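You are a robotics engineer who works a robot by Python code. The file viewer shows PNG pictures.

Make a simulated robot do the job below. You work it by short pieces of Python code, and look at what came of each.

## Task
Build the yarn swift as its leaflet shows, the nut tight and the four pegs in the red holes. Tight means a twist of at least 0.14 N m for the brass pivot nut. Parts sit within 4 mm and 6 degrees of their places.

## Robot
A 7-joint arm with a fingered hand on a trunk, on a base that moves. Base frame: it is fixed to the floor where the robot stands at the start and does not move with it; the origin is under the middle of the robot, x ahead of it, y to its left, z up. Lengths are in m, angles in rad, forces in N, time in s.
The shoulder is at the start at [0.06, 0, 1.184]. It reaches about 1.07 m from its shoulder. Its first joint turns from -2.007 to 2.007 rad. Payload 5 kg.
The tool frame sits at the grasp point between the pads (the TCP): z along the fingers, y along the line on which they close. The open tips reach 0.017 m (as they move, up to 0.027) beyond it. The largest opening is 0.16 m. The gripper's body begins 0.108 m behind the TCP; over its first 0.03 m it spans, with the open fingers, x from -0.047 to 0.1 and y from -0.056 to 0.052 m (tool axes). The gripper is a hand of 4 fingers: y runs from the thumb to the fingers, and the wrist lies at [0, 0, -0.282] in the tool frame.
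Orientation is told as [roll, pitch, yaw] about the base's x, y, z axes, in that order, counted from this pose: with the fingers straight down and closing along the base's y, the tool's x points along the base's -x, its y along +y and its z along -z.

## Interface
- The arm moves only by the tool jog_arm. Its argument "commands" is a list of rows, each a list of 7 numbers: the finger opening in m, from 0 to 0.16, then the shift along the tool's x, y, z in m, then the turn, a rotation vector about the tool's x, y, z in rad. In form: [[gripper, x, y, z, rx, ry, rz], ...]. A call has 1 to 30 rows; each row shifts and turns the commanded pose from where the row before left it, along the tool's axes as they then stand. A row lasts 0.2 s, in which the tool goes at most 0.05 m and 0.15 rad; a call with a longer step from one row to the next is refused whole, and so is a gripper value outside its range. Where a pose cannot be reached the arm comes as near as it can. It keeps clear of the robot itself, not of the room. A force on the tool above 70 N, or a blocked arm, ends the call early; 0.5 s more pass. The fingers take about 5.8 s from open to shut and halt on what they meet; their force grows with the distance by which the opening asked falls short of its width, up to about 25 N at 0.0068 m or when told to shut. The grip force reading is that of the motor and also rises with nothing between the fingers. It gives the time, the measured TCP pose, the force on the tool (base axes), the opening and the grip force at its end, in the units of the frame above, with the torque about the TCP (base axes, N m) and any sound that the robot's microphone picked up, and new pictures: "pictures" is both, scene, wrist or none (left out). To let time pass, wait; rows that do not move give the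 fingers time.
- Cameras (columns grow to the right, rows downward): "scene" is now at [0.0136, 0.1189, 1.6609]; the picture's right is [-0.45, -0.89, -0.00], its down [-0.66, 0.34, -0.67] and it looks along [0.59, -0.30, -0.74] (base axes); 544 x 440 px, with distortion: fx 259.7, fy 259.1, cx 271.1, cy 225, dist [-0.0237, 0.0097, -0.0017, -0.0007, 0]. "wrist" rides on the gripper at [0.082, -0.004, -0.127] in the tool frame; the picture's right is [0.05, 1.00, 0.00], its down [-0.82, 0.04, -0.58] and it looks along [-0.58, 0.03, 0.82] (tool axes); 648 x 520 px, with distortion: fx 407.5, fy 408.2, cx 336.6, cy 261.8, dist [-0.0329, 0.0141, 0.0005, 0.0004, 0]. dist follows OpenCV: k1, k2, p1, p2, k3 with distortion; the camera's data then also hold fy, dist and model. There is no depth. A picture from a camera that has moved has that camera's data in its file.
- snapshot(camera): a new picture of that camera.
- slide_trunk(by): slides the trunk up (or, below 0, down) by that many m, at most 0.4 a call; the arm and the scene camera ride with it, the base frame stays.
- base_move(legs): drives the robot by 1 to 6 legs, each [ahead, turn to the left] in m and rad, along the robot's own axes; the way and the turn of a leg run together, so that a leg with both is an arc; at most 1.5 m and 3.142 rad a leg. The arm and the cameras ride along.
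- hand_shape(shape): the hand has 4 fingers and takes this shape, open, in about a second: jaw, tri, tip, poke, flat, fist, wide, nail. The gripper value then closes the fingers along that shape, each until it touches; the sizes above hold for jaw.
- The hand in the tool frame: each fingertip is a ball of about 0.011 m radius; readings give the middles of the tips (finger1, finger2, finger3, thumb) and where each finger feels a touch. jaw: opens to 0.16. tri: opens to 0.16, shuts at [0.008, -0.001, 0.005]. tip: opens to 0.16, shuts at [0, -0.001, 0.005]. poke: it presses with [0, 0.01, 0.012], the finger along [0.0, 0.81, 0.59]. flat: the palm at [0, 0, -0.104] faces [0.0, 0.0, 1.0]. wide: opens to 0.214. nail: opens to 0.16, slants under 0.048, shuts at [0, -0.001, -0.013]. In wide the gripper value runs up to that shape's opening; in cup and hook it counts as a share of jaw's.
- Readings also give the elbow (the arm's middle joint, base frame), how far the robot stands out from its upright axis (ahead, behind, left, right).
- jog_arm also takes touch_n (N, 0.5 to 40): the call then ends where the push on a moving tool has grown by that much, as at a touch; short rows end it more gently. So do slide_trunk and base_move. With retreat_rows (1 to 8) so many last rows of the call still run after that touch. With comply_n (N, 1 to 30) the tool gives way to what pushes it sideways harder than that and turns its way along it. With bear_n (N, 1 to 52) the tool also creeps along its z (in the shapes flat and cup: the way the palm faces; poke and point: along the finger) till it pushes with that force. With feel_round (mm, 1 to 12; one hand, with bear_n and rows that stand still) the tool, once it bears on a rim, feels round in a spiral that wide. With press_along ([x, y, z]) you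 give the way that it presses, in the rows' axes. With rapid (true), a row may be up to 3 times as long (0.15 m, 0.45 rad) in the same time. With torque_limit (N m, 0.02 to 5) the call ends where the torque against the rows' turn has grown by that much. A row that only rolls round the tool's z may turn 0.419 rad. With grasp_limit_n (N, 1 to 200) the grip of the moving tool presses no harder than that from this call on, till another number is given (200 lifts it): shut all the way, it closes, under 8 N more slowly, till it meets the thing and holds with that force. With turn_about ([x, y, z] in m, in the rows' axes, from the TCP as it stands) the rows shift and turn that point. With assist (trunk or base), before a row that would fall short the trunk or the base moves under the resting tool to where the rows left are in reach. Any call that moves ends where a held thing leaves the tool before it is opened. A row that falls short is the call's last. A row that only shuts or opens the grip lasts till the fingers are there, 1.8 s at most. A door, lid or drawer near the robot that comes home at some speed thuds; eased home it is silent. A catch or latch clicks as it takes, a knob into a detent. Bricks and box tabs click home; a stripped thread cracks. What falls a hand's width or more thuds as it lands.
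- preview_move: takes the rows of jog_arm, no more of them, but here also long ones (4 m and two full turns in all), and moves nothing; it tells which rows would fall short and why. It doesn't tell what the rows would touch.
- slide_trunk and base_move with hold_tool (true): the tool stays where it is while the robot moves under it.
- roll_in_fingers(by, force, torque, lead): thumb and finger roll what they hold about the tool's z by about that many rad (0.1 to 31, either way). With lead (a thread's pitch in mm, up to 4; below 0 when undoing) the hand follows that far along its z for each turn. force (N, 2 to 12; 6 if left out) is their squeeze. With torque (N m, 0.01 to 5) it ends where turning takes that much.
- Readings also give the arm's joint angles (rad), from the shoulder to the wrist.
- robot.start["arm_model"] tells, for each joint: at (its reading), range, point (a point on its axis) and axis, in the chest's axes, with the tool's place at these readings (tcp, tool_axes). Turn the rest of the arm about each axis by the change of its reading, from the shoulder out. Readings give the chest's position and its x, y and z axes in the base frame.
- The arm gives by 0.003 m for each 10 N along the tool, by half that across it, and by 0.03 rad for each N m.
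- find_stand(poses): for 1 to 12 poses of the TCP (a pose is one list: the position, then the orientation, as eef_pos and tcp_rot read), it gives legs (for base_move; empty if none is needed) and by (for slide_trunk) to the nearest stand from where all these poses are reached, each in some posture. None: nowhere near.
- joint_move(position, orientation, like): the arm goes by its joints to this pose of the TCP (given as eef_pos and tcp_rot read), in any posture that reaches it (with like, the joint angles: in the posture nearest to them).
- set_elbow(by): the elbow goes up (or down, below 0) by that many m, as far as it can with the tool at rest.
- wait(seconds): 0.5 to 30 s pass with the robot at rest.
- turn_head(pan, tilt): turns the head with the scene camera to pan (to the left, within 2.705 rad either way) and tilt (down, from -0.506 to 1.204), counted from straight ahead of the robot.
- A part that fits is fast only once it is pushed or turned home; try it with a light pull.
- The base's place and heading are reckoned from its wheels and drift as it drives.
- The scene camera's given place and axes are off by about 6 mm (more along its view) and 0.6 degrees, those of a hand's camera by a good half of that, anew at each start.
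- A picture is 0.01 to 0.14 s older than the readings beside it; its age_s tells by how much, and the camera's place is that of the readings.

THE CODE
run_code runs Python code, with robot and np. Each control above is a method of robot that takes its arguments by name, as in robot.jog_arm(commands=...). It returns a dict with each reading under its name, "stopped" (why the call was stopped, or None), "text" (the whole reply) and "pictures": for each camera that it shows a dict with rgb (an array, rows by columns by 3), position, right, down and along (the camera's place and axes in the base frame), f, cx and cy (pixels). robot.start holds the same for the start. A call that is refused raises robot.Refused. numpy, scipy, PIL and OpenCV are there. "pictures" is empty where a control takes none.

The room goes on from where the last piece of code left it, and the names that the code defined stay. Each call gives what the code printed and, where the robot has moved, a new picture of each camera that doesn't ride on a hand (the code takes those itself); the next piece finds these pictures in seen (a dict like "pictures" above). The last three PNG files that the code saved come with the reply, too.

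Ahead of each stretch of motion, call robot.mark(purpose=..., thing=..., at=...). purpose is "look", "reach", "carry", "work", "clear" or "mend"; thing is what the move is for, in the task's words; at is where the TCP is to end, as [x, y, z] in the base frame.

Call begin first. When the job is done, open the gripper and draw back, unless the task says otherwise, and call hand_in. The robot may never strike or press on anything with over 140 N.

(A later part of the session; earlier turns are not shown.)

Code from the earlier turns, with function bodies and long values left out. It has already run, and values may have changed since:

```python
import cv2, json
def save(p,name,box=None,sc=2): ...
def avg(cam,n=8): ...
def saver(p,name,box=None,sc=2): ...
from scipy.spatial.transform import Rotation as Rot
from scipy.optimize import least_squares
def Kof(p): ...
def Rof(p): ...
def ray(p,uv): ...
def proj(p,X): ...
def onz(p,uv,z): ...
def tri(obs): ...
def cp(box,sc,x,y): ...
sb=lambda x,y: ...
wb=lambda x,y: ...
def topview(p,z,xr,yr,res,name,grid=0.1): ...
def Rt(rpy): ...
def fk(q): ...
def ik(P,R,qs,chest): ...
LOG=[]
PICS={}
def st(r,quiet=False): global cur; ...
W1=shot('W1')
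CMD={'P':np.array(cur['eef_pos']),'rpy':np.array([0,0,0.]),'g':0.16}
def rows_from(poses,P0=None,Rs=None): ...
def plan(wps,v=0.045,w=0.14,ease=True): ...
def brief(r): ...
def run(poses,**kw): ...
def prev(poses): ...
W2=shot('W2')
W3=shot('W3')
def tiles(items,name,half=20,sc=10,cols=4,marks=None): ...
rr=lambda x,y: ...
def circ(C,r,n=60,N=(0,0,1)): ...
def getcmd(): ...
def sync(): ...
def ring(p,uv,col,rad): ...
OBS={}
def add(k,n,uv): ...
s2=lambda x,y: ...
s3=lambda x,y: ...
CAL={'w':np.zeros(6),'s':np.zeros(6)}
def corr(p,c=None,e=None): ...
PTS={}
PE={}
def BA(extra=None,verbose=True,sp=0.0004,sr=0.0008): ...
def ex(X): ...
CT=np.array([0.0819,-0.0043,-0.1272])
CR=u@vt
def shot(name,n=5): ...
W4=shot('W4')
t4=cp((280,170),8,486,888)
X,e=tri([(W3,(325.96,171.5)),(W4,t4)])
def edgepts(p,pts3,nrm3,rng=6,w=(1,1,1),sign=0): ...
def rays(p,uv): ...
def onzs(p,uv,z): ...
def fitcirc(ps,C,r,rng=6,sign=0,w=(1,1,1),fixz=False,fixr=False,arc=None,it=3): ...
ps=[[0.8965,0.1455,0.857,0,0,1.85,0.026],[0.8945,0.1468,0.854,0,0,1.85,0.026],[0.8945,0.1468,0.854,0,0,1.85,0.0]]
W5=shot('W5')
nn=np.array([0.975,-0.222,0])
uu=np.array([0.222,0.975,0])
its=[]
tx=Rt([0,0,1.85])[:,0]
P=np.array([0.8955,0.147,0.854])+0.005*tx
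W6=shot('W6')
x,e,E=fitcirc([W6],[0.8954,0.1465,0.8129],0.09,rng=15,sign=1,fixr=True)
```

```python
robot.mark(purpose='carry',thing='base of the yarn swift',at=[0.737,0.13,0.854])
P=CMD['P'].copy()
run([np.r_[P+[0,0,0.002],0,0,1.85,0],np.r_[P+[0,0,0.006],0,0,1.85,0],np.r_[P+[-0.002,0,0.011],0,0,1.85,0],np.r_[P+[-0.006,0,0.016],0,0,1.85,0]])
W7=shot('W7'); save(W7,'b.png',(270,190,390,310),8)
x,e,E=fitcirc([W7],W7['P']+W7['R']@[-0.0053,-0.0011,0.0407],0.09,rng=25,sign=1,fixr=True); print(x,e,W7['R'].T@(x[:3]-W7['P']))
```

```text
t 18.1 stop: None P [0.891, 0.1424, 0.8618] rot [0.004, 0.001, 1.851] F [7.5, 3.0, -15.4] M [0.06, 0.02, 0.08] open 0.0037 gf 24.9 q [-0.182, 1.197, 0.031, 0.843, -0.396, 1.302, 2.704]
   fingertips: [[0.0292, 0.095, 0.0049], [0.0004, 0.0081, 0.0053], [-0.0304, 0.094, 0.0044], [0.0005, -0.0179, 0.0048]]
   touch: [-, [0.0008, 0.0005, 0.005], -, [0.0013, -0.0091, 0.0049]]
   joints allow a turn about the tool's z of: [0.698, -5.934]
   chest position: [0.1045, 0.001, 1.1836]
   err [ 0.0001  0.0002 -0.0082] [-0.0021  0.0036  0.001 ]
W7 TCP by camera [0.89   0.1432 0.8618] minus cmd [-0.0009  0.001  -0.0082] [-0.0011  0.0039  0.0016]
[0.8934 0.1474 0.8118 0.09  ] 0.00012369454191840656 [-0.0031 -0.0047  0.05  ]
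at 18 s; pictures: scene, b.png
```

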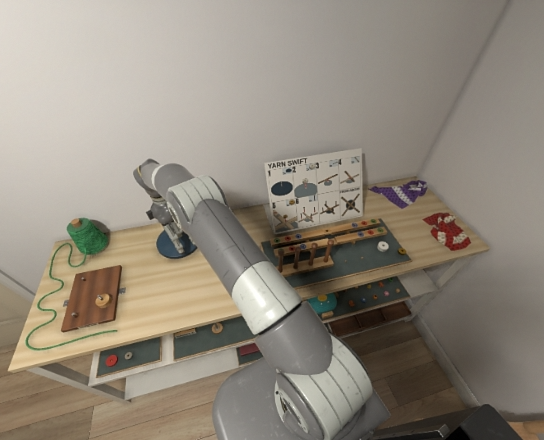

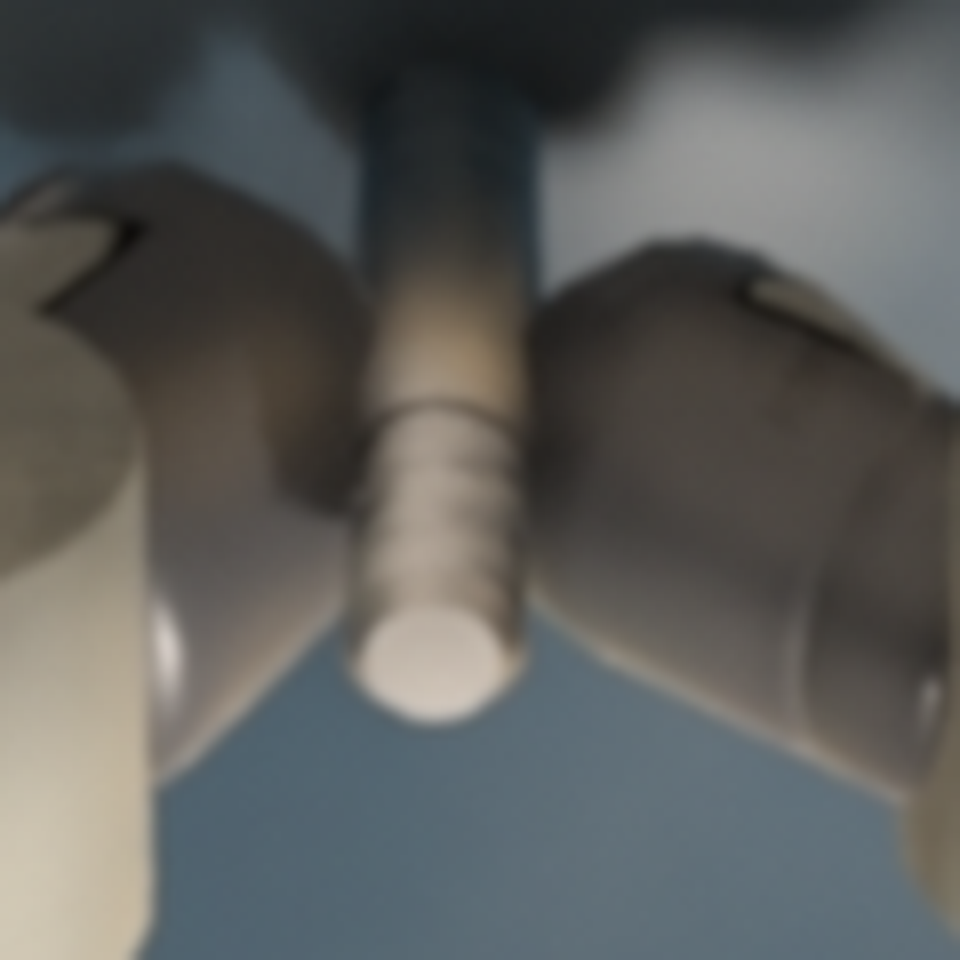

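```python
ty=Rt([0,0,1.85])[:,1]; P=CMD['P'].copy(); P[2]=0.866; E_=P+0.162*ty
robot.mark(purpose='carry',thing='base of the yarn swift',at=[float(a) for a in E_])
d=np.cumsum([0.003,0.006,0.009]+[0.012]*11+[0.008,0.004])
run([np.r_[P+a*ty,0,0,1.85,0] for a in d])
W8=shot('W8'); saver(W8,'a.png',None,1.5)
x,e,E=fitcirc([W8],W8['P']+W8['R']@[-0.003,-0.006,0.05],0.09,rng=25,sign=1,fixr=True); print(x,e,W8['R'].T@(x[:3]-W8['P']), x[:3]@nn,x[:3]@uu)
```

```text
t 21.7 stop: None P [0.7382, 0.0986, 0.8617] rot [-0.002, 0.001, 1.853] F [12.7, 3.9, -12.9] M [0.02, 0.0, 0.07] open 0.0042 gf 25.6 q [-0.248, 0.799, -0.105, 1.662, -0.087, 0.794, 2.735]
   fingertips: [[0.0302, 0.094, 0.0052], [0.0001, 0.0046, 0.0047], [-0.0304, 0.094, 0.0044], [0.0001, -0.0216, 0.0064]]
   touch: [-, [0.0005, -0.0029, 0.0036], -, [0.0021, -0.0134, 0.0057]]
   joints allow a turn about the tool's z of: [1.396, -6.283]
   chest position: [0.1043, 0.001, 1.1833]
   err [ 0.003   0.0011 -0.0043] [-0.0004 -0.0022  0.003 ]
W8 TCP by camera [0.7399 0.0986 0.8628] minus cmd [ 0.0047  0.0011 -0.0032] [ 0.0024 -0.0043  0.0009]
[0.7466 0.1034 0.8123 0.09  ] 0.0001678454870026047 [-0.0026 -0.0076  0.0505] 0.7050282778675531 0.2665583252399216
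at 22 s; pictures: scene, a.png
```

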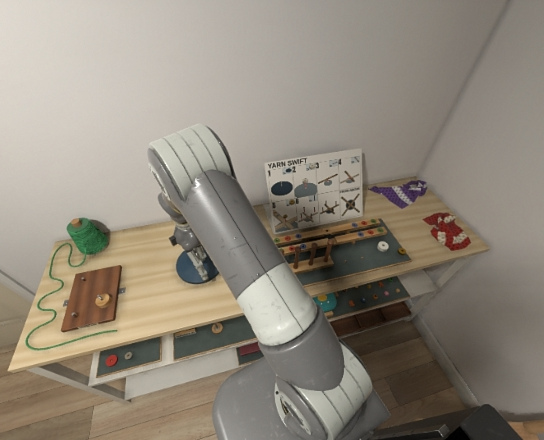

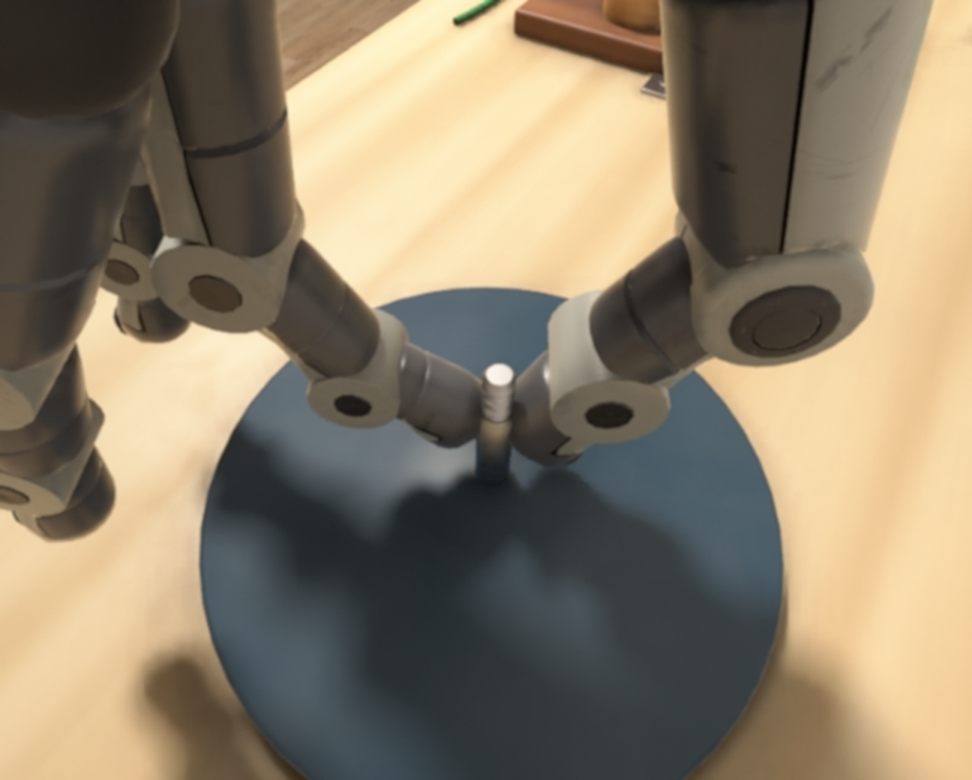

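```python
x,e,E=fitcirc([W1,W2],[0.4887,-0.5862,0.8177],0.021,rng=4,sign=-1,arc=-0.2); print('spacer',x,e)
robot.mark(purpose='clear',thing='base of the yarn swift',at=[0.745,0.10,0.92])
run([[0.7405,0.099,0.864,0,0,1.85,0.006],[0.745,0.10,0.863,0,0,1.85,0.012],[0.745,0.10,0.863,0,0,1.85,0.026]])
robot.mark(purpose='reach',thing='white spacer',at=[0.484,-0.586,0.822])
ps=plan([[0.745,0.10,0.905,0,0,1.85,0.035],[0.69,-0.03,0.99,0,0,2.05,0.05],[0.54,-0.42,0.99,0,0,2.7,0.066],[0.484,-0.586,0.885,0,0,2.9,0.066]]); prev(ps)
run(ps); W9=shot('W9'); saver(W9,'a.png',None,2); S3=avg('scene'); PICS['S3']=S3
```

```text
spacer [ 0.4879 -0.5859  0.8192  0.0207] 0.00011709659880954071
t 23.4 stop: None P [0.7433, 0.1006, 0.8641] rot [0.0, 0.002, 1.85] F [0.6, -0.1, -0.1] M [-0.02, -0.01, 0.03] open 0.0261 gf 0.0 q [-0.253, 0.81, -0.11, 1.635, -0.093, 0.817, 2.733]
   fingertips: [[0.0299, 0.1239, -0.0135], [0.0003, 0.0244, 0.0058], [-0.03, 0.1222, -0.0128], [0.0, -0.0252, 0.0039]]
   joints allow a turn about the tool's z of: [1.396, -6.283]
   chest position: [0.1013, -0.0002, 1.1833]
   err [-0.0017  0.0006  0.0011] [-0.0019 -0.0006  0.    ]
21 every row is in reach
fingertips at the last pose, as now bent (base frame): [[0.483, -0.714, 0.9], [0.478, -0.609, 0.88], [0.425, -0.697, 0.899], [0.49, -0.561, 0.882]]
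t 28.1 stop: None P [0.4844, -0.5857, 0.8847] rot [-0.001, -0.004, 2.903] F [0.5, 0.4, 0.0] M [-0.02, -0.02, -0.04] open 0.0641 gf 0.0 q [1.037, 0.941, -0.051, 1.297, -0.237, 1.063, 0.428]
   fingertips: [[0.0297, 0.1241, -0.0145], [-0.0007, 0.0431, 0.0072], [-0.03, 0.1215, -0.0124], [-0.0011, -0.0446, 0.0044]]
   joints allow a turn about the tool's z of: [3.665, -3.84]
   chest position: [0.1014, -0.0005, 1.1835]
   err [ 0.0004  0.0003 -0.0003] [0.0019 0.0036 0.003 ]
W9 TCP by camera [ 0.4832 -0.5863  0.8842] minus cmd [-0.0008 -0.0003 -0.0008] [0.0039 0.0055 0.0021]
at 28 s; pictures: scene, a.png
```

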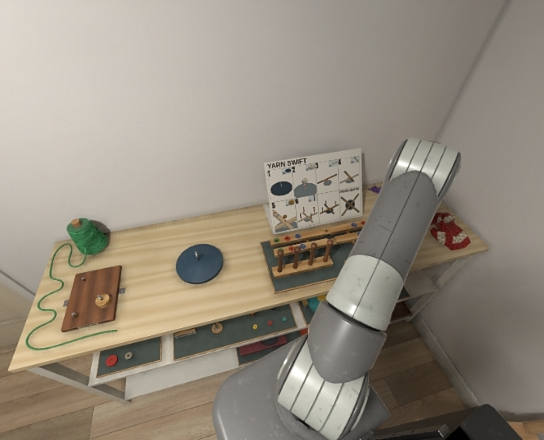

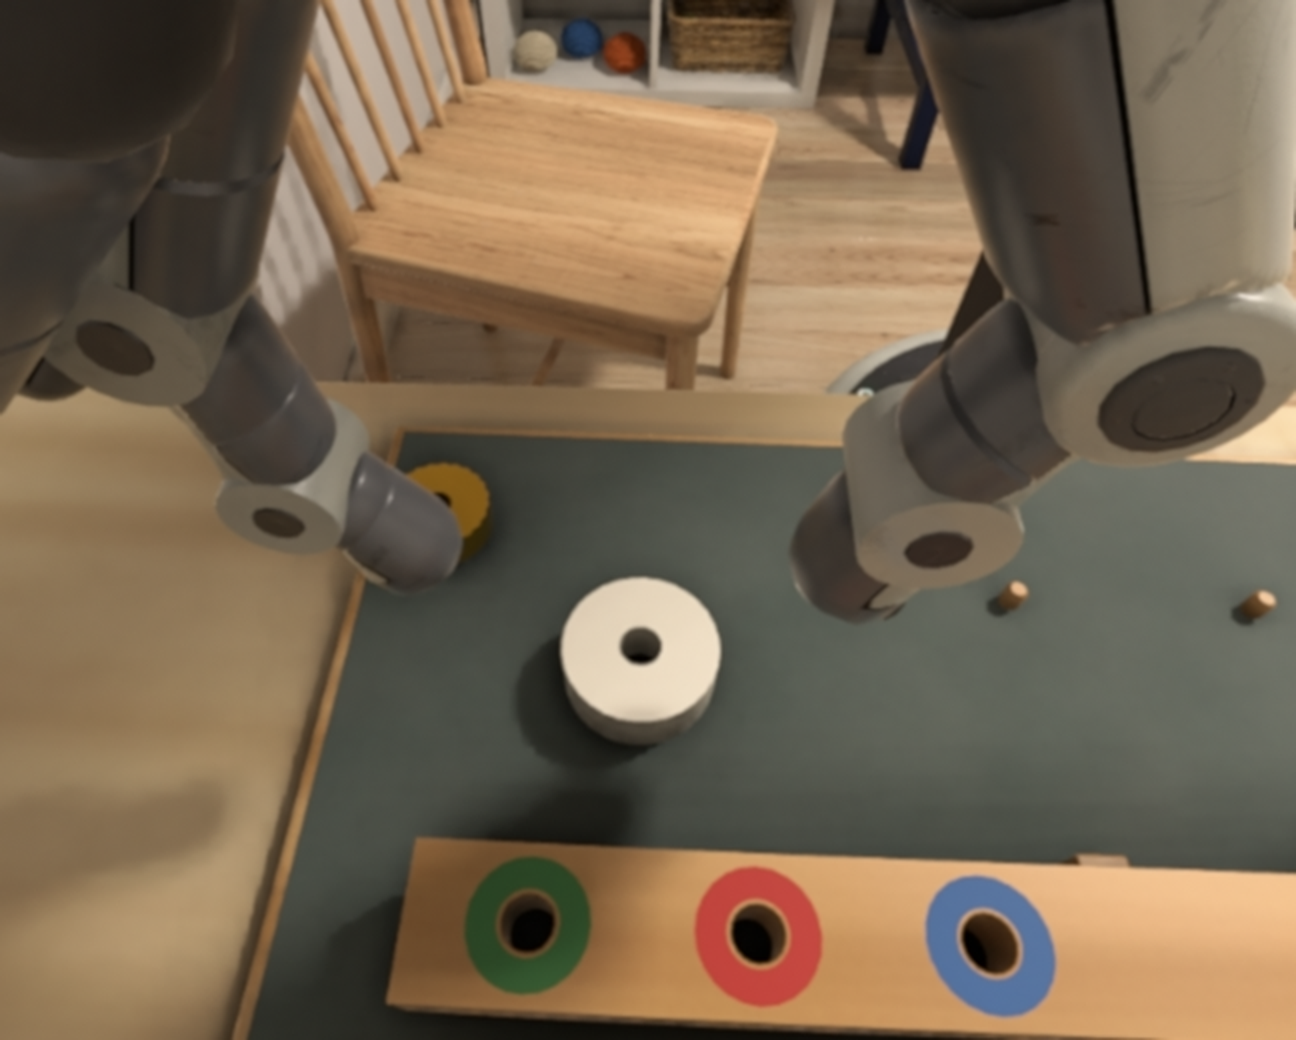

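```python
def fuse(p):
    "average the camera's given pose with the one from the TCP reading"
    if 'raw' in p: return
    p['raw']={k:p[k] for k in ('position','right','down','along')}
    Rc=Rof(p)@CR.T; Pc=p['position']-Rc@CT; Pm=p.get('Pm',p['P']); Rm=p.get('Rm',p['R'])
    if np.linalg.norm(Pm-Pc)>0.004: print('not fused'); Pm,Rm=Pc,Rc
    u,_,vt=np.linalg.svd(Rc+Rm); R=u@vt; P=(Pc+Pm)/2; p['P'],p['R']=P,R; p['position']=P+R@CT; p['right'],p['down'],p['along']=(R@CR).T
for n,p in PICS.items():
    if n[0]=='W': fuse(p)
_shot=shot
def shot(name,n=5): p=_shot(name,n); fuse(p); return p
WC={'r':(0,1,0),'g':(1,0,0),'b':(1,0,-0.5)}
def cfit(k,n,uv,z,r,sign=1,w=(1,1,1),arc=None,rng=5):
    q=corr(PICS[n]); x,e,E=fitcirc([q],onz(q,uv,z),r,rng=rng,sign=sign,w=w,fixz=True,arc=arc)
    if k: add(k,n,proj(q,x[:3])[0])
    print(k,n,x,round(e,5),len(E[0])); return x
for k,u in (('ngR',(528,922)),('nrR',(759,933)),('nbR',(990,943))): cfit(k,'W9',rr(*u),0.832,0.0125,1,WC[k[1]])
cfit('sp','W9',rr(641,646),0.821,0.021,-1,arc=-1.1)
for n in ('W1','W2'): cfit('sp',n,OBS['sp'][n],0.821,0.021,-1,arc=-0.3,rng=3)
for k,a,b,c in (('pin2',(650,393),(674,624),(1018,588)),('pin1',(558,373),(572,599),(1265,598))):
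    for n,u in zip(('W1','W2','W9'),(a,b,c)): add(k,n,rr(*u))
def cam_in_tool(c): return CT+CR@c[:3],CR@Rot.from_rotvec(c[3:6]).as_matrix()
def calres(c):
    t,R=cam_in_tool(c); Xn=np.array([-0.0026,-0.0038,0.005]); Xt=t+R@(CR.T@(Xn-CT)); d=Xt-Xn
    Y=R.T@(np.array([0,-0.002,0.005])-t); Y0=CR.T@(np.array([0,-0.002,0.005])-CT)
    return np.array([(d[0]-0.0052)/0.0008,(d[1]-0.0002)/0.0004,(408*(Y[1]/Y[2]-Y0[1]/Y0[2])-7)/3.0])
def BA(extra=None,verbose=True,sp=0.0006,sr=0.001,usecal=True):
    ks=[k for k in OBS if len(OBS[k])>1]; ns=sorted({n for k in ks for n in OBS[k]})
    x0=np.r_[CAL['w'],CAL['s'],np.zeros(6*len(ns)),np.concatenate([tri([(corr(PICS[n]),uv) for n,uv in OBS[k].items()])[0] for k in ks])]
    idx={n:[i for i,k in enumerate(ks) if n in OBS[k]] for n in ns}; uvs={n:np.array([OBS[ks[i]][n] for i in idx[n]]) for n in ns}
    def f(x,det=False):
        E=x[12:12+6*len(ns)].reshape(-1,6); X=x[12+6*len(ns):].reshape(-1,3); res=[];D={}
        for j,n in enumerate(ns):
            q=corr(PICS[n],x[:6] if PICS[n]['f']>300 else x[6:12],E[j]); d=proj(q,X[idx[n]])-uvs[n]; res.append(d.ravel()/0.4); D[n]=d
        if det: return D
        res+=[x[:3]/[0.003,0.003,0.005],x[3:6]/0.005,x[6:9]/[0.005,0.005,0.009],x[9:12]/0.008,(E[:,:3]/sp).ravel(),(E[:,3:]/sr).ravel()]
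        if usecal: res.append(calres(x[:6]))
        if extra: res.append(np.array(extra(dict(zip(ks,X)))))
        return np.concatenate(res)
    s=least_squares(f,x0,x_scale=0.001,loss='soft_l1',f_scale=2); x=s.x; sd=np.sqrt(np.diag(np.linalg.pinv(s.jac.T@s.jac)))
    CAL['w'],CAL['s']=x[:6].copy(),x[6:12].copy(); X=x[12+6*len(ns):].reshape(-1,3); PTS.update(zip(ks,X)); PE.update(zip(ns,x[12:12+6*len(ns)].reshape(-1,6)))
    print('w',x[:6],sd[:6],'calres',calres(x[:6]),'cam in tool',cam_in_tool(x[:6])[0]);print('s',x[6:12],sd[6:12]); print({n:round(float(np.sqrt((d**2).mean())),2) for n,d in f(x,True).items()})
    if verbose:
        for k,a,b in zip(ks,X,sd[12+6*len(ns):].reshape(-1,3)):
            if verbose is True or k in verbose: print(k,a,b)
BA(ex,['sp','nrR','top0'],usecal=False); BA(ex)
```

```text
ngR W9 [ 0.5375 -0.6137  0.832   0.0127] 2e-05 90
nrR W9 [ 0.5481 -0.5685  0.832   0.0127] 2e-05 90
nbR W9 [ 0.5585 -0.5233  0.832   0.0127] 2e-05 90
sp W9 [ 0.4759 -0.5779  0.821   0.0206] 4e-05 90
sp W1 [ 0.4825 -0.5856  0.821   0.0207] 0.00011 54
sp W2 [ 0.483  -0.5863  0.821   0.0207] 8e-05 54
w [ 0.0008 -0.0008 -0.0054  0.0035  0.0035 -0.003 ] [0.0011 0.0023 0.0031 0.0024 0.0027 0.0026] calres [-1.2436  2.2242 -0.9605] cam in tool [ 0.0856 -0.0037 -0.1311]
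s [ 0.0017 -0.0014  0.0107  0.0002  0.0071  0.0019] [0.0041 0.004  0.0037 0.004  0.0036 0.0022]
{'S1': 0.1, 'S2': 0.12, 'W1': 0.11, 'W2': 0.1, 'W3': 0.1, 'W4': 0.14, 'W9': 0.08}
nrR [ 0.5492 -0.5723  0.8393] [0.0008 0.0009 0.0039]
sp [ 0.4783 -0.5814  0.827 ] [0.0007 0.0008 0.0039]
top0 [0.8956 0.1416 0.8815] [0.0008 0.0014 0.0042]
w [-0.0001 -0.0018 -0.0049  0.0026  0.0053 -0.004 ] [0.0006 0.0011 0.0018 0.0022 0.002  0.0025] calres [-0.6659  0.5404 -0.176 ] cam in tool [ 0.0862 -0.0047 -0.1301]
s [ 0.0013 -0.0008  0.0116  0.0002  0.0071  0.0015] [0.004  0.0038 0.0027 0.0038 0.0035 0.0022]
{'S1': 0.1, 'S2': 0.12, 'W1': 0.11, 'W2': 0.11, 'W3': 0.1, 'W4': 0.15, 'W9': 0.09}
fbR [ 0.6116 -0.5383  0.8383] [0.0011 0.0009 0.0023]
frR [ 0.6015 -0.5822  0.8383] [0.0011 0.0009 0.0023]
fgR [ 0.5917 -0.6261  0.8383] [0.0011 0.001  0.0023]
nbR [ 0.5596 -0.528   0.8382] [0.0007 0.0008 0.0023]
nrR [ 0.5495 -0.572   0.8383] [0.0007 0.0007 0.0023]
ngR [ 0.5394 -0.616   0.8382] [0.0007 0.0007 0.0023]
frL [ 0.6782 -0.2503  0.8383] [0.0015 0.0011 0.0023]
fgL [ 0.688  -0.2066  0.8383] [0.0017 0.0013 0.0023]
fbL [ 0.668  -0.2944  0.8382] [0.0015 0.0011 0.0023]
fm [ 0.6394 -0.4159  0.8382] [0.0012 0.0009 0.0023]
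nm [ 0.5837 -0.4062  0.8332] [0.004  0.001  0.0044]
sp [ 0.4786 -0.5812  0.826 ] [0.0007 0.0006 0.0022]
nut [ 0.4226 -0.6295  0.8262] [0.0016 0.0011 0.003 ]
scr [0.7612 0.3829 0.8046] [0.0014 0.0022 0.0028]
bc1 [0.8716 0.3746 0.813 ] [0.0009 0.0024 0.0028]
bc2 [0.659  0.4185 0.8135] [0.0019 0.0021 0.0027]
bc3 [0.9033 0.526  0.8139] [0.0012 0.0032 0.0029]
bc4 [0.6933 0.5713 0.8145] [0.0019 0.0028 0.0029]
bp1 [0.8579 0.4966 0.8314] [0.0012 0.0031 0.0029]
bp2 [0.7214 0.5263 0.8349] [0.0017 0.0027 0.0028]
bp3 [0.7326 0.4369 0.8629] [0.0016 0.0023 0.0026]
yend [0.6195 0.4171 0.8036] [0.002  0.002  0.0027]
disc [0.7325 0.4368 0.8361] [0.0016 0.0024 0.0027]
top0 [0.8963 0.1417 0.88  ] [0.0007 0.0012 0.0027]
bot0 [0.8965 0.1417 0.8307] [0.0007 0.0012 0.0033]
pin2 [ 0.4763 -0.4727  0.8171] [0.0006 0.0007 0.0022]
pin1 [ 0.4921 -0.4046  0.8167] [0.0007 0.0007 0.0022]
at 28 s; pictures: none, as the robot has not moved
```

```python
Y=2.9; R=Rt([0,0,Y]); P=np.r_[PTS['sp'][:2],0.8245]+0.001*R[:,1]
robot.mark(purpose='reach',thing='white spacer',at=[float(a) for a in P])
ps=plan([np.r_[P+[0,0,0.025],0,0,Y,0.062],np.r_[P,0,0,Y,0.056]],v=0.022)
run(ps); W10=shot('W10')
def intool(p,X): return p['R'].T@(np.array(X)[:3]-p['P'])
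x,e,E=fitcirc([corr(W10)],PTS['sp'],0.02,rng=10,sign=-1,fixr=True); print(x,e,intool(W10,x))
d=intool(W10,x)
if abs(d[0])<0.0025 and abs(d[1]+0.001)<0.003 and not cur['stopped']:
    run([np.r_[P,0,0,Y,0.03]]); W11=shot('W11'); saver(W11,'a.png',None,2)
    x,e,E=fitcirc([corr(W11)],PTS['sp'],0.02,rng=10,sign=-1,fixr=True); print(x,e,intool(W11,x))
else: saver(W10,'a.png',None,2)
```

```text
t 29.5 stop: None P [0.4774, -0.5829, 0.828] rot [0.0, -0.001, 2.902] F [-0.3, 0.8, 5.4] M [0.1, -0.04, 0.02] open 0.0549 gf 0.1 q [1.042, 1.023, -0.049, 1.309, -0.197, 0.949, 0.454]
   fingertips: [[0.0302, 0.1229, -0.0128], [0.0004, 0.0359, 0.0064], [-0.0294, 0.1237, -0.0152], [0.0003, -0.0397, 0.0036]]
   touch: [-, [0.0011, 0.035, 0.0173], -, [0.002, -0.0454, 0.0174]]
   joints allow a turn about the tool's z of: [3.491, -3.84]
   chest position: [0.101, -0.0002, 1.1836]
   err [-0.001  -0.0007  0.0035] [0.0002 0.001  0.002 ]
W10 TCP by camera [ 0.4768 -0.584   0.8272] minus cmd [-0.0016 -0.0019  0.0027] [0.0001 0.0025 0.0022]
[ 0.478  -0.5826  0.8276  0.02  ] 3.615956891501494e-05 [ 0.0007 -0.0011  0.    ]
t 30.6 stop: None P [0.4787, -0.5809, 0.827] rot [-0.007, 0.0, 2.902] F [0.1, 2.2, 5.8] M [0.24, -0.06, 0.04] open 0.0366 gf 24.2 q [1.044, 1.025, -0.045, 1.306, -0.195, 0.956, 0.45]
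   mean force: [-0.01, 1.46, 6.9]
   fingertips: [[0.0302, 0.1126, -0.0056], [0.0, 0.0245, 0.0055], [-0.0301, 0.1132, -0.0043], [-0.0007, -0.0297, 0.0027]]
   touch: [-, [0.0009, 0.0176, 0.004], -, [-0.0011, -0.0242, 0.0067]]
   joints allow a turn about the tool's z of: [3.491, -3.84]
   chest position: [0.1011, -0.0, 1.1835]
   err [0.0003 0.0013 0.0025] [ 0.0068 -0.0017  0.002 ]
W11 TCP by camera [ 0.4791 -0.5825  0.8267] minus cmd [ 0.0007 -0.0003  0.0022] [0.0081 0.001  0.0016]
[ 0.479  -0.5807  0.8273  0.02  ] 4.340019451462389e-05 [-0.0002 -0.001  -0.0004]
at 31 s; pictures: scene, a.png
```

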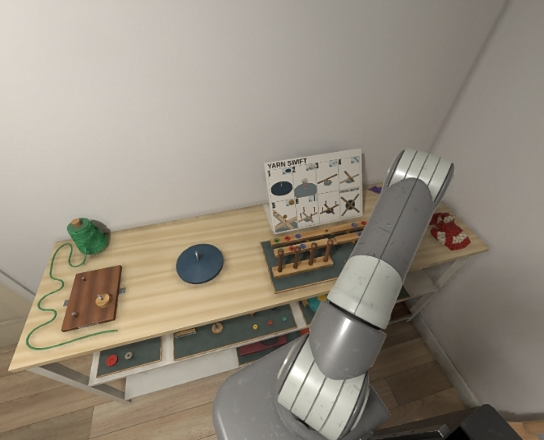

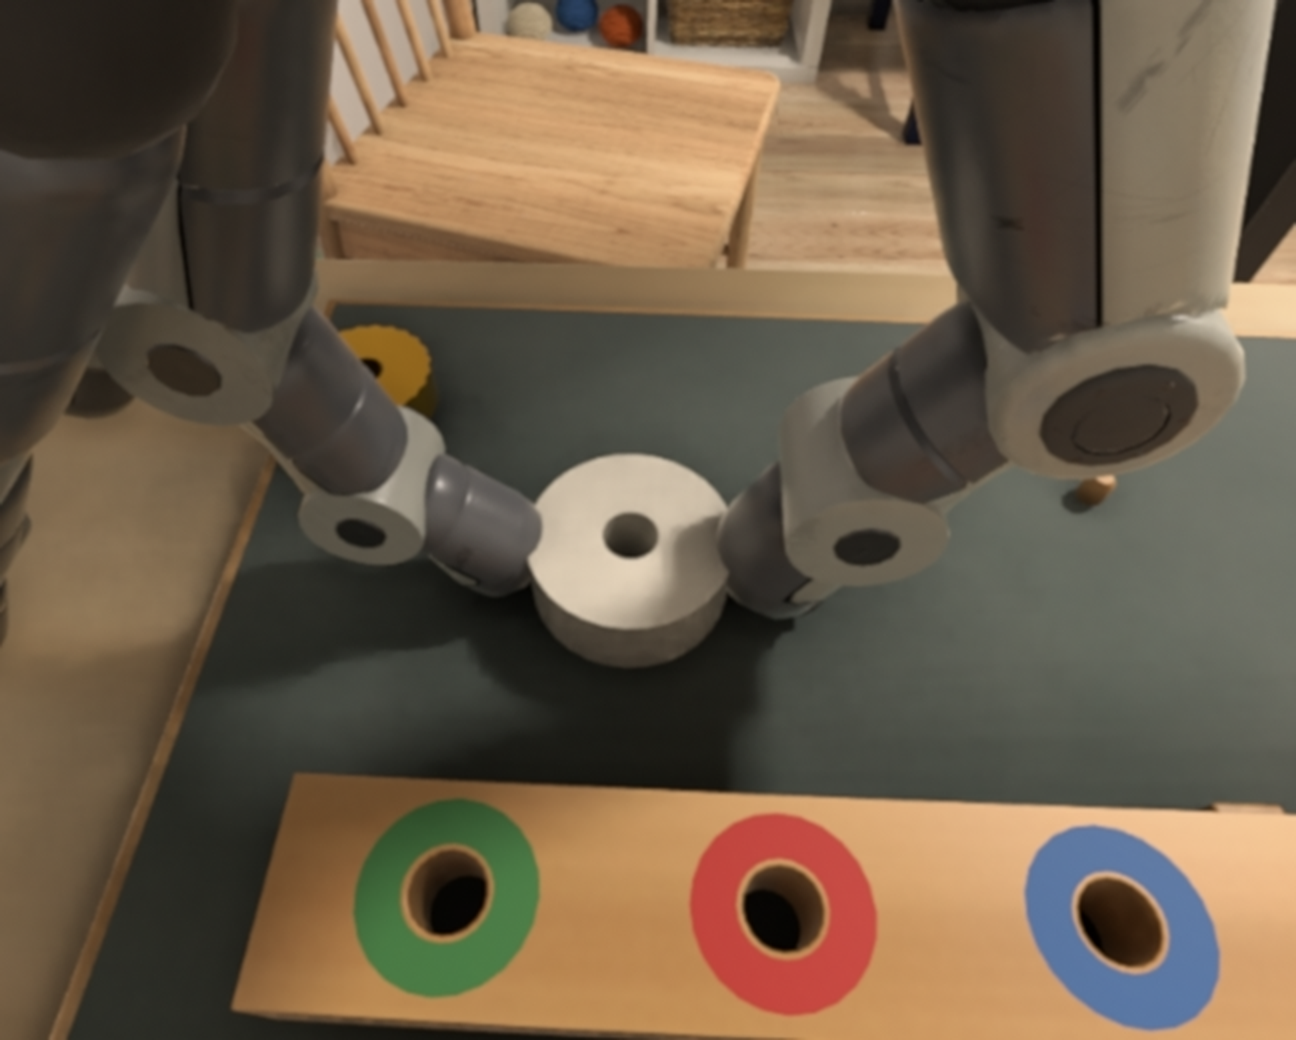

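```python
q=corr(W11)
P=circ(x[:3]-[0,0,0.018],0.02,90); N=(P-P.mean(0))/0.02; m=N@W11['R'][:,0]>0.5; e_=edgepts(q,P[m],N[m],6,sign=-1)
s=least_squares(lambda h:np.linalg.norm(onzs(q,e_,x[2]-h[0])[:,:2]-x[:2],axis=1)-0.02,[0.018]); print('height',s.x)
xb,e,E=fitcirc([corr(W8)],[0.747,0.099,0.816],0.09,rng=25,sign=1,fixr=True); print(xb,e)
Y=4.0; R=Rt([0,0,Y]); H=np.r_[xb[:2],0.928]-0.016*R[:,0]
robot.mark(purpose='carry',thing='white spacer',at=[float(xb[0]),float(xb[1]),0.848])
P=CMD['P']
ps=plan([np.r_[P+[0,0,0.04],0,0,2.9,0.03],[0.53,-0.45,0.99,0,0,3.15,0.03],[0.68,-0.06,0.99,0,0,3.8,0.03],np.r_[H,0,0,Y,0.03]]); prev(ps)
run(ps); W12=shot('W12'); saver(W12,'a.png',None,2)
```

```text
height [0.0162]
[0.7465 0.0984 0.8143 0.09  ] 9.880454039427888e-05
21 every row is in reach
fingertips at the last pose, as now bent (base frame): [[0.841, 0.035, 0.933], [0.755, 0.07, 0.923], [0.802, -0.01, 0.933], [0.713, 0.106, 0.925]]
t 35.5 stop: None P [0.7358, 0.0868, 0.9278] rot [0.0, 0.001, -2.287] F [-0.5, -0.5, -0.5] M [0.01, -0.01, 0.0] open 0.0351 gf 17.4 q [0.068, 0.7, 0.295, 1.677, -0.508, 0.935, 0.812]
   fingertips: [[0.0299, 0.0947, 0.0037], [0.0005, 0.0257, 0.0057], [-0.03, 0.0956, 0.0041], [0.0002, -0.0289, 0.0048]]
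   touch: [-, [0.0007, 0.0192, 0.006], -, [-0.0008, -0.0203, 0.0036]]
   joints allow a turn about the tool's z of: [3.84, -4.189]
   chest position: [0.1014, -0.0001, 1.1836]
   err [-0.0002  0.0005 -0.0002] [ 0.0008 -0.0007 -0.0038]
W12 TCP by camera [0.736  0.0873 0.9281] minus cmd [-0.      0.001   0.0001] [ 0.0013 -0.0001 -0.005 ]
at 36 s; pictures: scene, a.png
```

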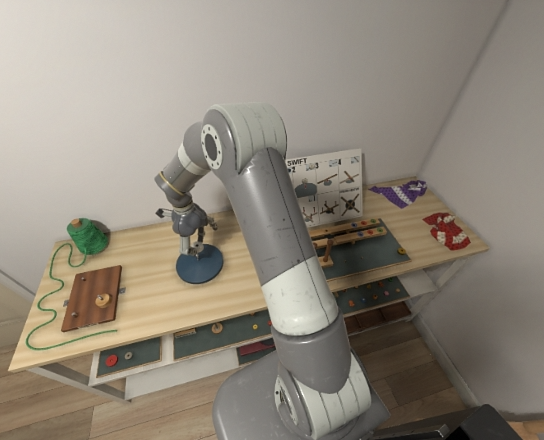

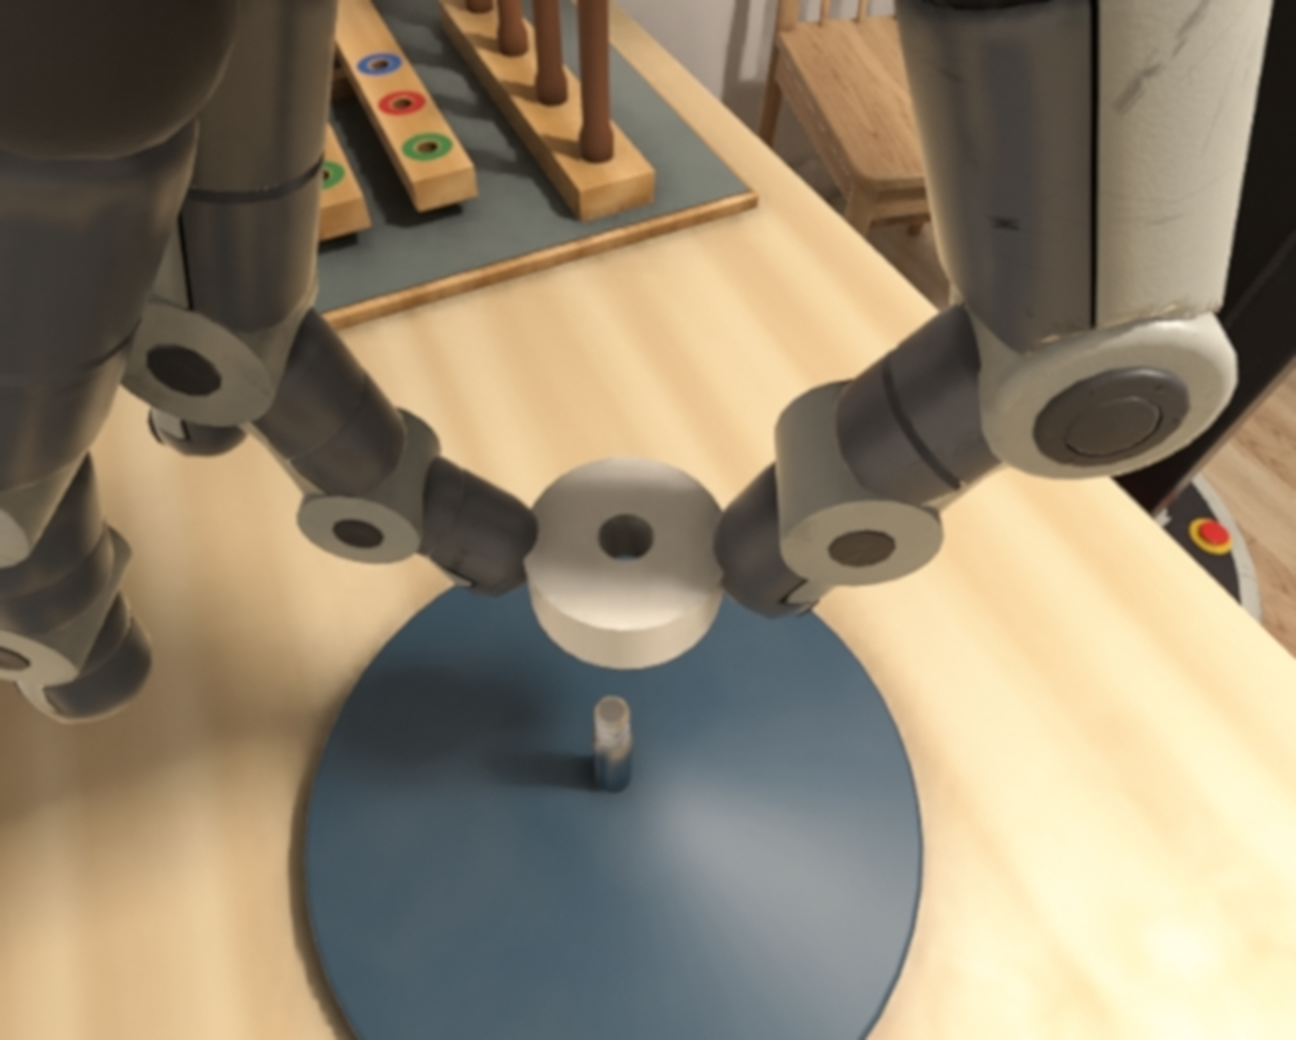

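```python
q=corr(W12)
xs,e,E=fitcirc([q],W12['P']+W12['R']@[0,0,0.0005],0.02,rng=6,sign=-1,fixr=True,arc=-1.1); print(xs,e,intool(W12,xs))
xh,e,E=fitcirc([q],W12['P']+W12['R']@[0,0,0.0003],0.0055,rng=5,sign=1,fixz=True); print(xh,e,intool(W12,xh))
xh1,e,E=fitcirc([corr(W11)],W11['P']+W11['R']@[0,-0.001,0.0003],0.0055,rng=5,sign=1,fixz=True); print(xh1,e,intool(W11,xh1))
xb,e,E=fitcirc([q],[0.7465,0.0984,0.8143],0.09,rng=15,sign=1,fixr=True); print(xb,e,intool(W12,xb))
print(tri([(corr(W3),(325.96,171.5)),(corr(W4),t4)]))
for p in (W3,W4): print(fitcirc([corr(p)],[0.8963,0.1417,0.8143],0.09,rng=15,sign=1,fixr=True)[0])
T=np.r_[xb[:2],xb[2]+0.0638]
tiles([(q,proj(q,T)[0],proj(q,circ(T,0.003,16))),(q,proj(q,xh[:3])[0],proj(q,circ(xh[:3],xh[3],16)))],'a.png',25,10)
```

```text
code16:15: RuntimeWarning: invalid value encountered in divide
  lo,hi=max(0,i-6),i+7; ww=np.clip(g[lo:hi]-0.5*g[i],0,None); out.append(np.r_[u+d*(t[lo:hi]@ww)/ww.sum(),g[i]])
Traceback (most recent call last):
  File "code26", line 3, in <module>
    xs,e,E=fitcirc([q],W12['P']+W12['R']@[0,0,0.0005],0.02,rng=6,sign=-1,fixr=True,arc=-1.1); print(xs,e,intool(W12,xs))
           ~~~~~~~^^^^^^^^^^^^^^^^^^^^^^^^^^^^^^^^^^^^^^^^^^^^^^^^^^^^^^^^^^^^^^^^^^^^^^^^^^
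  File "code16", line 31, in fitcirc
    s=least_squares(f,x,loss='cauchy',f_scale=0.0003,x_scale=0.001); x=s.x
ValueError: Residuals are not finite in the initial point.
at 36 s; pictures: none, as the robot has not moved
```

```python
def edgepts(p,pts3,nrm3,rng=6,w=(1,1,1),sign=0):
    im=np.asarray(p['rgb'],np.float32); a=proj(p,pts3); b=proj(p,pts3+0.0005*nrm3); out=[]
    for u,v in zip(a,b):
        d=(v-u)/np.linalg.norm(v-u); t=np.arange(-rng,rng+.01,.25); q=(u+np.outer(t,d)).astype(np.float32)
        if q.min()<2 or q[:,0].max()>im.shape[1]-3 or q[:,1].max()>im.shape[0]-3: continue
        S=cv2.remap(im,q[None,:,0],q[None,:,1],cv2.INTER_CUBIC)[0]; gr=lambda s:np.gradient(np.convolve(np.pad(s,3,'edge'),np.ones(7)/7,'valid'))
        g=np.linalg.norm([gr(S[:,c]) for c in range(3)],axis=0) if sign==0 else sign*gr(S@np.array(w,float)); i=g.argmax()
        if 3<i<len(t)-4 and g[i]>0.5:
            lo,hi=max(0,i-6),i+7; ww=np.clip(g[lo:hi]-0.5*g[i],0,None); out.append(np.r_[u+d*(t[lo:hi]@ww)/ww.sum(),g[i]])
    return np.array(out)
q=corr(W12)
xs,e,E=fitcirc([q],W12['P']+W12['R']@[0,0,0.0005],0.02,rng=6,sign=0,fixr=True); print(xs,e,intool(W12,xs))
xh,e,E=fitcirc([q],xs[:3],0.0055,rng=5,sign=1,fixz=True); print(xh,e,intool(W12,xh))
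xb,e,E=fitcirc([q],[0.7465,0.0984,0.8143],0.09,rng=15,sign=1,fixr=True); print(xb,e,intool(W12,xb))
print(tri([(corr(W3),(325.96,171.5)),(corr(W4),t4)]))
for p in (W3,W4): print(fitcirc([corr(p)],[0.8963,0.1417,0.8143],0.09,rng=15,sign=1,fixr=True)[0])
T=np.r_[xb[:2],xb[2]+0.0638]
tiles([(q,proj(q,T)[0],proj(q,circ(T,0.003,16))),(q,proj(q,xh[:3])[0],proj(q,circ(xh[:3],xh[3],16)))],'a.png',25,10)
```

```text
[0.7354 0.0866 0.9268 0.02  ] 8.265886666102007e-05 [-0.0007 -0.0001  0.0012]
[0.7353 0.0865 0.9268 0.0053] 4.562244082178396e-05 [-0.0008 -0.      0.0012]
[0.7477 0.0972 0.8141 0.09  ] 7.971868040464875e-05 [0.0153 0.0023 0.1138]
(array([0.8957, 0.1433, 0.8771]), [0.0004, 0.0004])
[0.8958 0.1422 0.815  0.09  ]
[0.8966 0.1419 0.8151 0.09  ]
at 36 s; pictures: a.png
```

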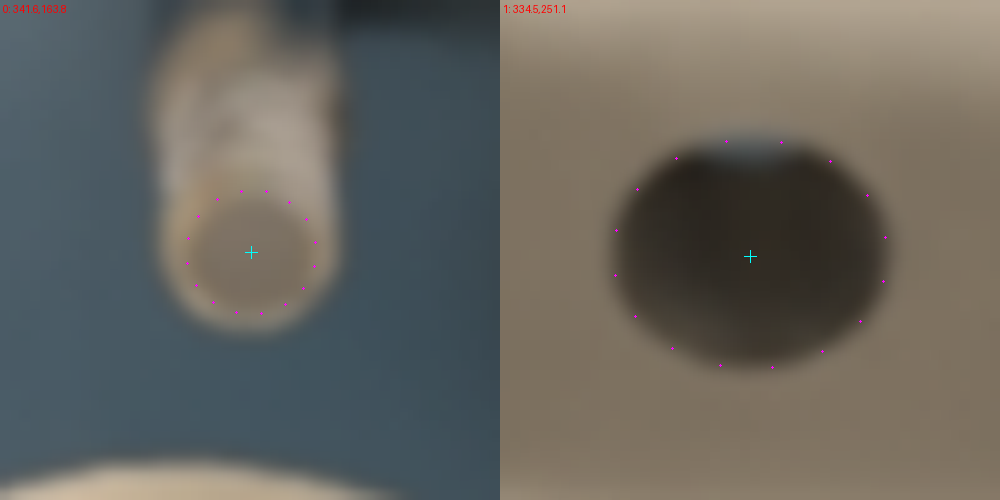

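```python
def baseat(p,guess,rng=15):
    x,e,E=fitcirc([corr(p)],guess,0.09,rng=rng,sign=1,fixr=True,w=(1,0,-0.3)); return x[:3]
SP=xb[:3].copy()
P=CMD['P']+np.r_[(xb-xs)[:2],0]; P[2]=0.900
run(plan([np.r_[P+[-0.002,-0.002,0.010],0,0,Y,0.03],np.r_[P,0,0,Y,0.03]],v=0.016)); W13=shot('W13')
q=corr(W13); xs,e,E=fitcirc([q],W13['P']+W13['R']@[-0.0007,0,0.001],0.02,rng=6,sign=0,fixr=True); b=baseat(W13,SP); d=(b-xs[:3]); print(b,xs,d)
if np.linalg.norm(d[:2])<0.0025:
    P=CMD['P']+np.r_[d[:2],0]
    run([np.r_[P[:2],z,0,0,Y,0.03] for z in np.r_[0.899,np.arange(0.896,0.843,-0.004)]],touch_n=4)
W14=shot('W14'); saver(W14,'a.png',None,2)
```

```text
t 36.7 stop: None P [0.7475, 0.0969, 0.9008] rot [0.0, 0.001, -2.287] F [0.5, 0.0, -0.4] M [0.01, 0.0, 0.03] open 0.0351 gf 18.2 q [0.038, 0.771, 0.279, 1.625, -0.513, 0.911, 0.836]
   fingertips: [[0.0299, 0.0947, 0.0037], [0.0005, 0.0257, 0.0057], [-0.03, 0.0956, 0.0041], [0.0002, -0.0289, 0.0048]]
   touch: [-, [0.0012, 0.0186, 0.0062], -, [-0.0007, -0.0192, 0.0041]]
   joints allow a turn about the tool's z of: [3.665, -4.189]
   chest position: [0.1013, -0.0002, 1.1836]
   err [-0.0009  0.      0.0008] [ 0.0008 -0.0007 -0.0038]
W13 TCP by camera [0.7467 0.0977 0.9   ] minus cmd [-0.0016  0.0008  0.    ] [ 0.0013  0.0001 -0.006 ]
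[0.7465 0.098  0.8134] [0.7467 0.0968 0.8994 0.02  ] [-0.0002  0.0011 -0.086 ]
t 40.5 stop: stopped in row 15: the force on the tool changed by as much as was asked; the commanded pose now lies on the row's line, as far along as the tool got P [0.7492, 0.0982, 0.8477] rot [0.002, 0.002, -2.289] F [-0.5, -0.2, 1.4] M [-0.02, 0.02, 0.02] open 0.0351 gf 18.1 q [0.031, 0.867, 0.271, 1.616, -0.532, 0.815, 0.897]
   fingertips: [[0.0299, 0.0947, 0.0037], [0.0005, 0.0257, 0.0057], [-0.03, 0.0956, 0.0041], [0.0002, -0.0289, 0.0048]]
   touch: [-, [0.001, 0.019, 0.0058], -, [-0.0011, -0.0204, 0.0037]]
   joints allow a turn about the tool's z of: [3.491, -4.189]
   chest position: [0.1012, -0.0002, 1.1837]
   stopped in row 15: the force on the tool changed by as much as was asked; the commanded pose now lies on the row's line, as far along as the tool got
   err [0.0011 0.0002 0.0037] [ 0.0002 -0.0028 -0.0058]
W14 TCP by camera [0.7485 0.096  0.8471] minus cmd [ 0.0005 -0.0021 -0.    ] [ 0.0011 -0.0033 -0.0052]
at 40 s; pictures: scene, a.png
```

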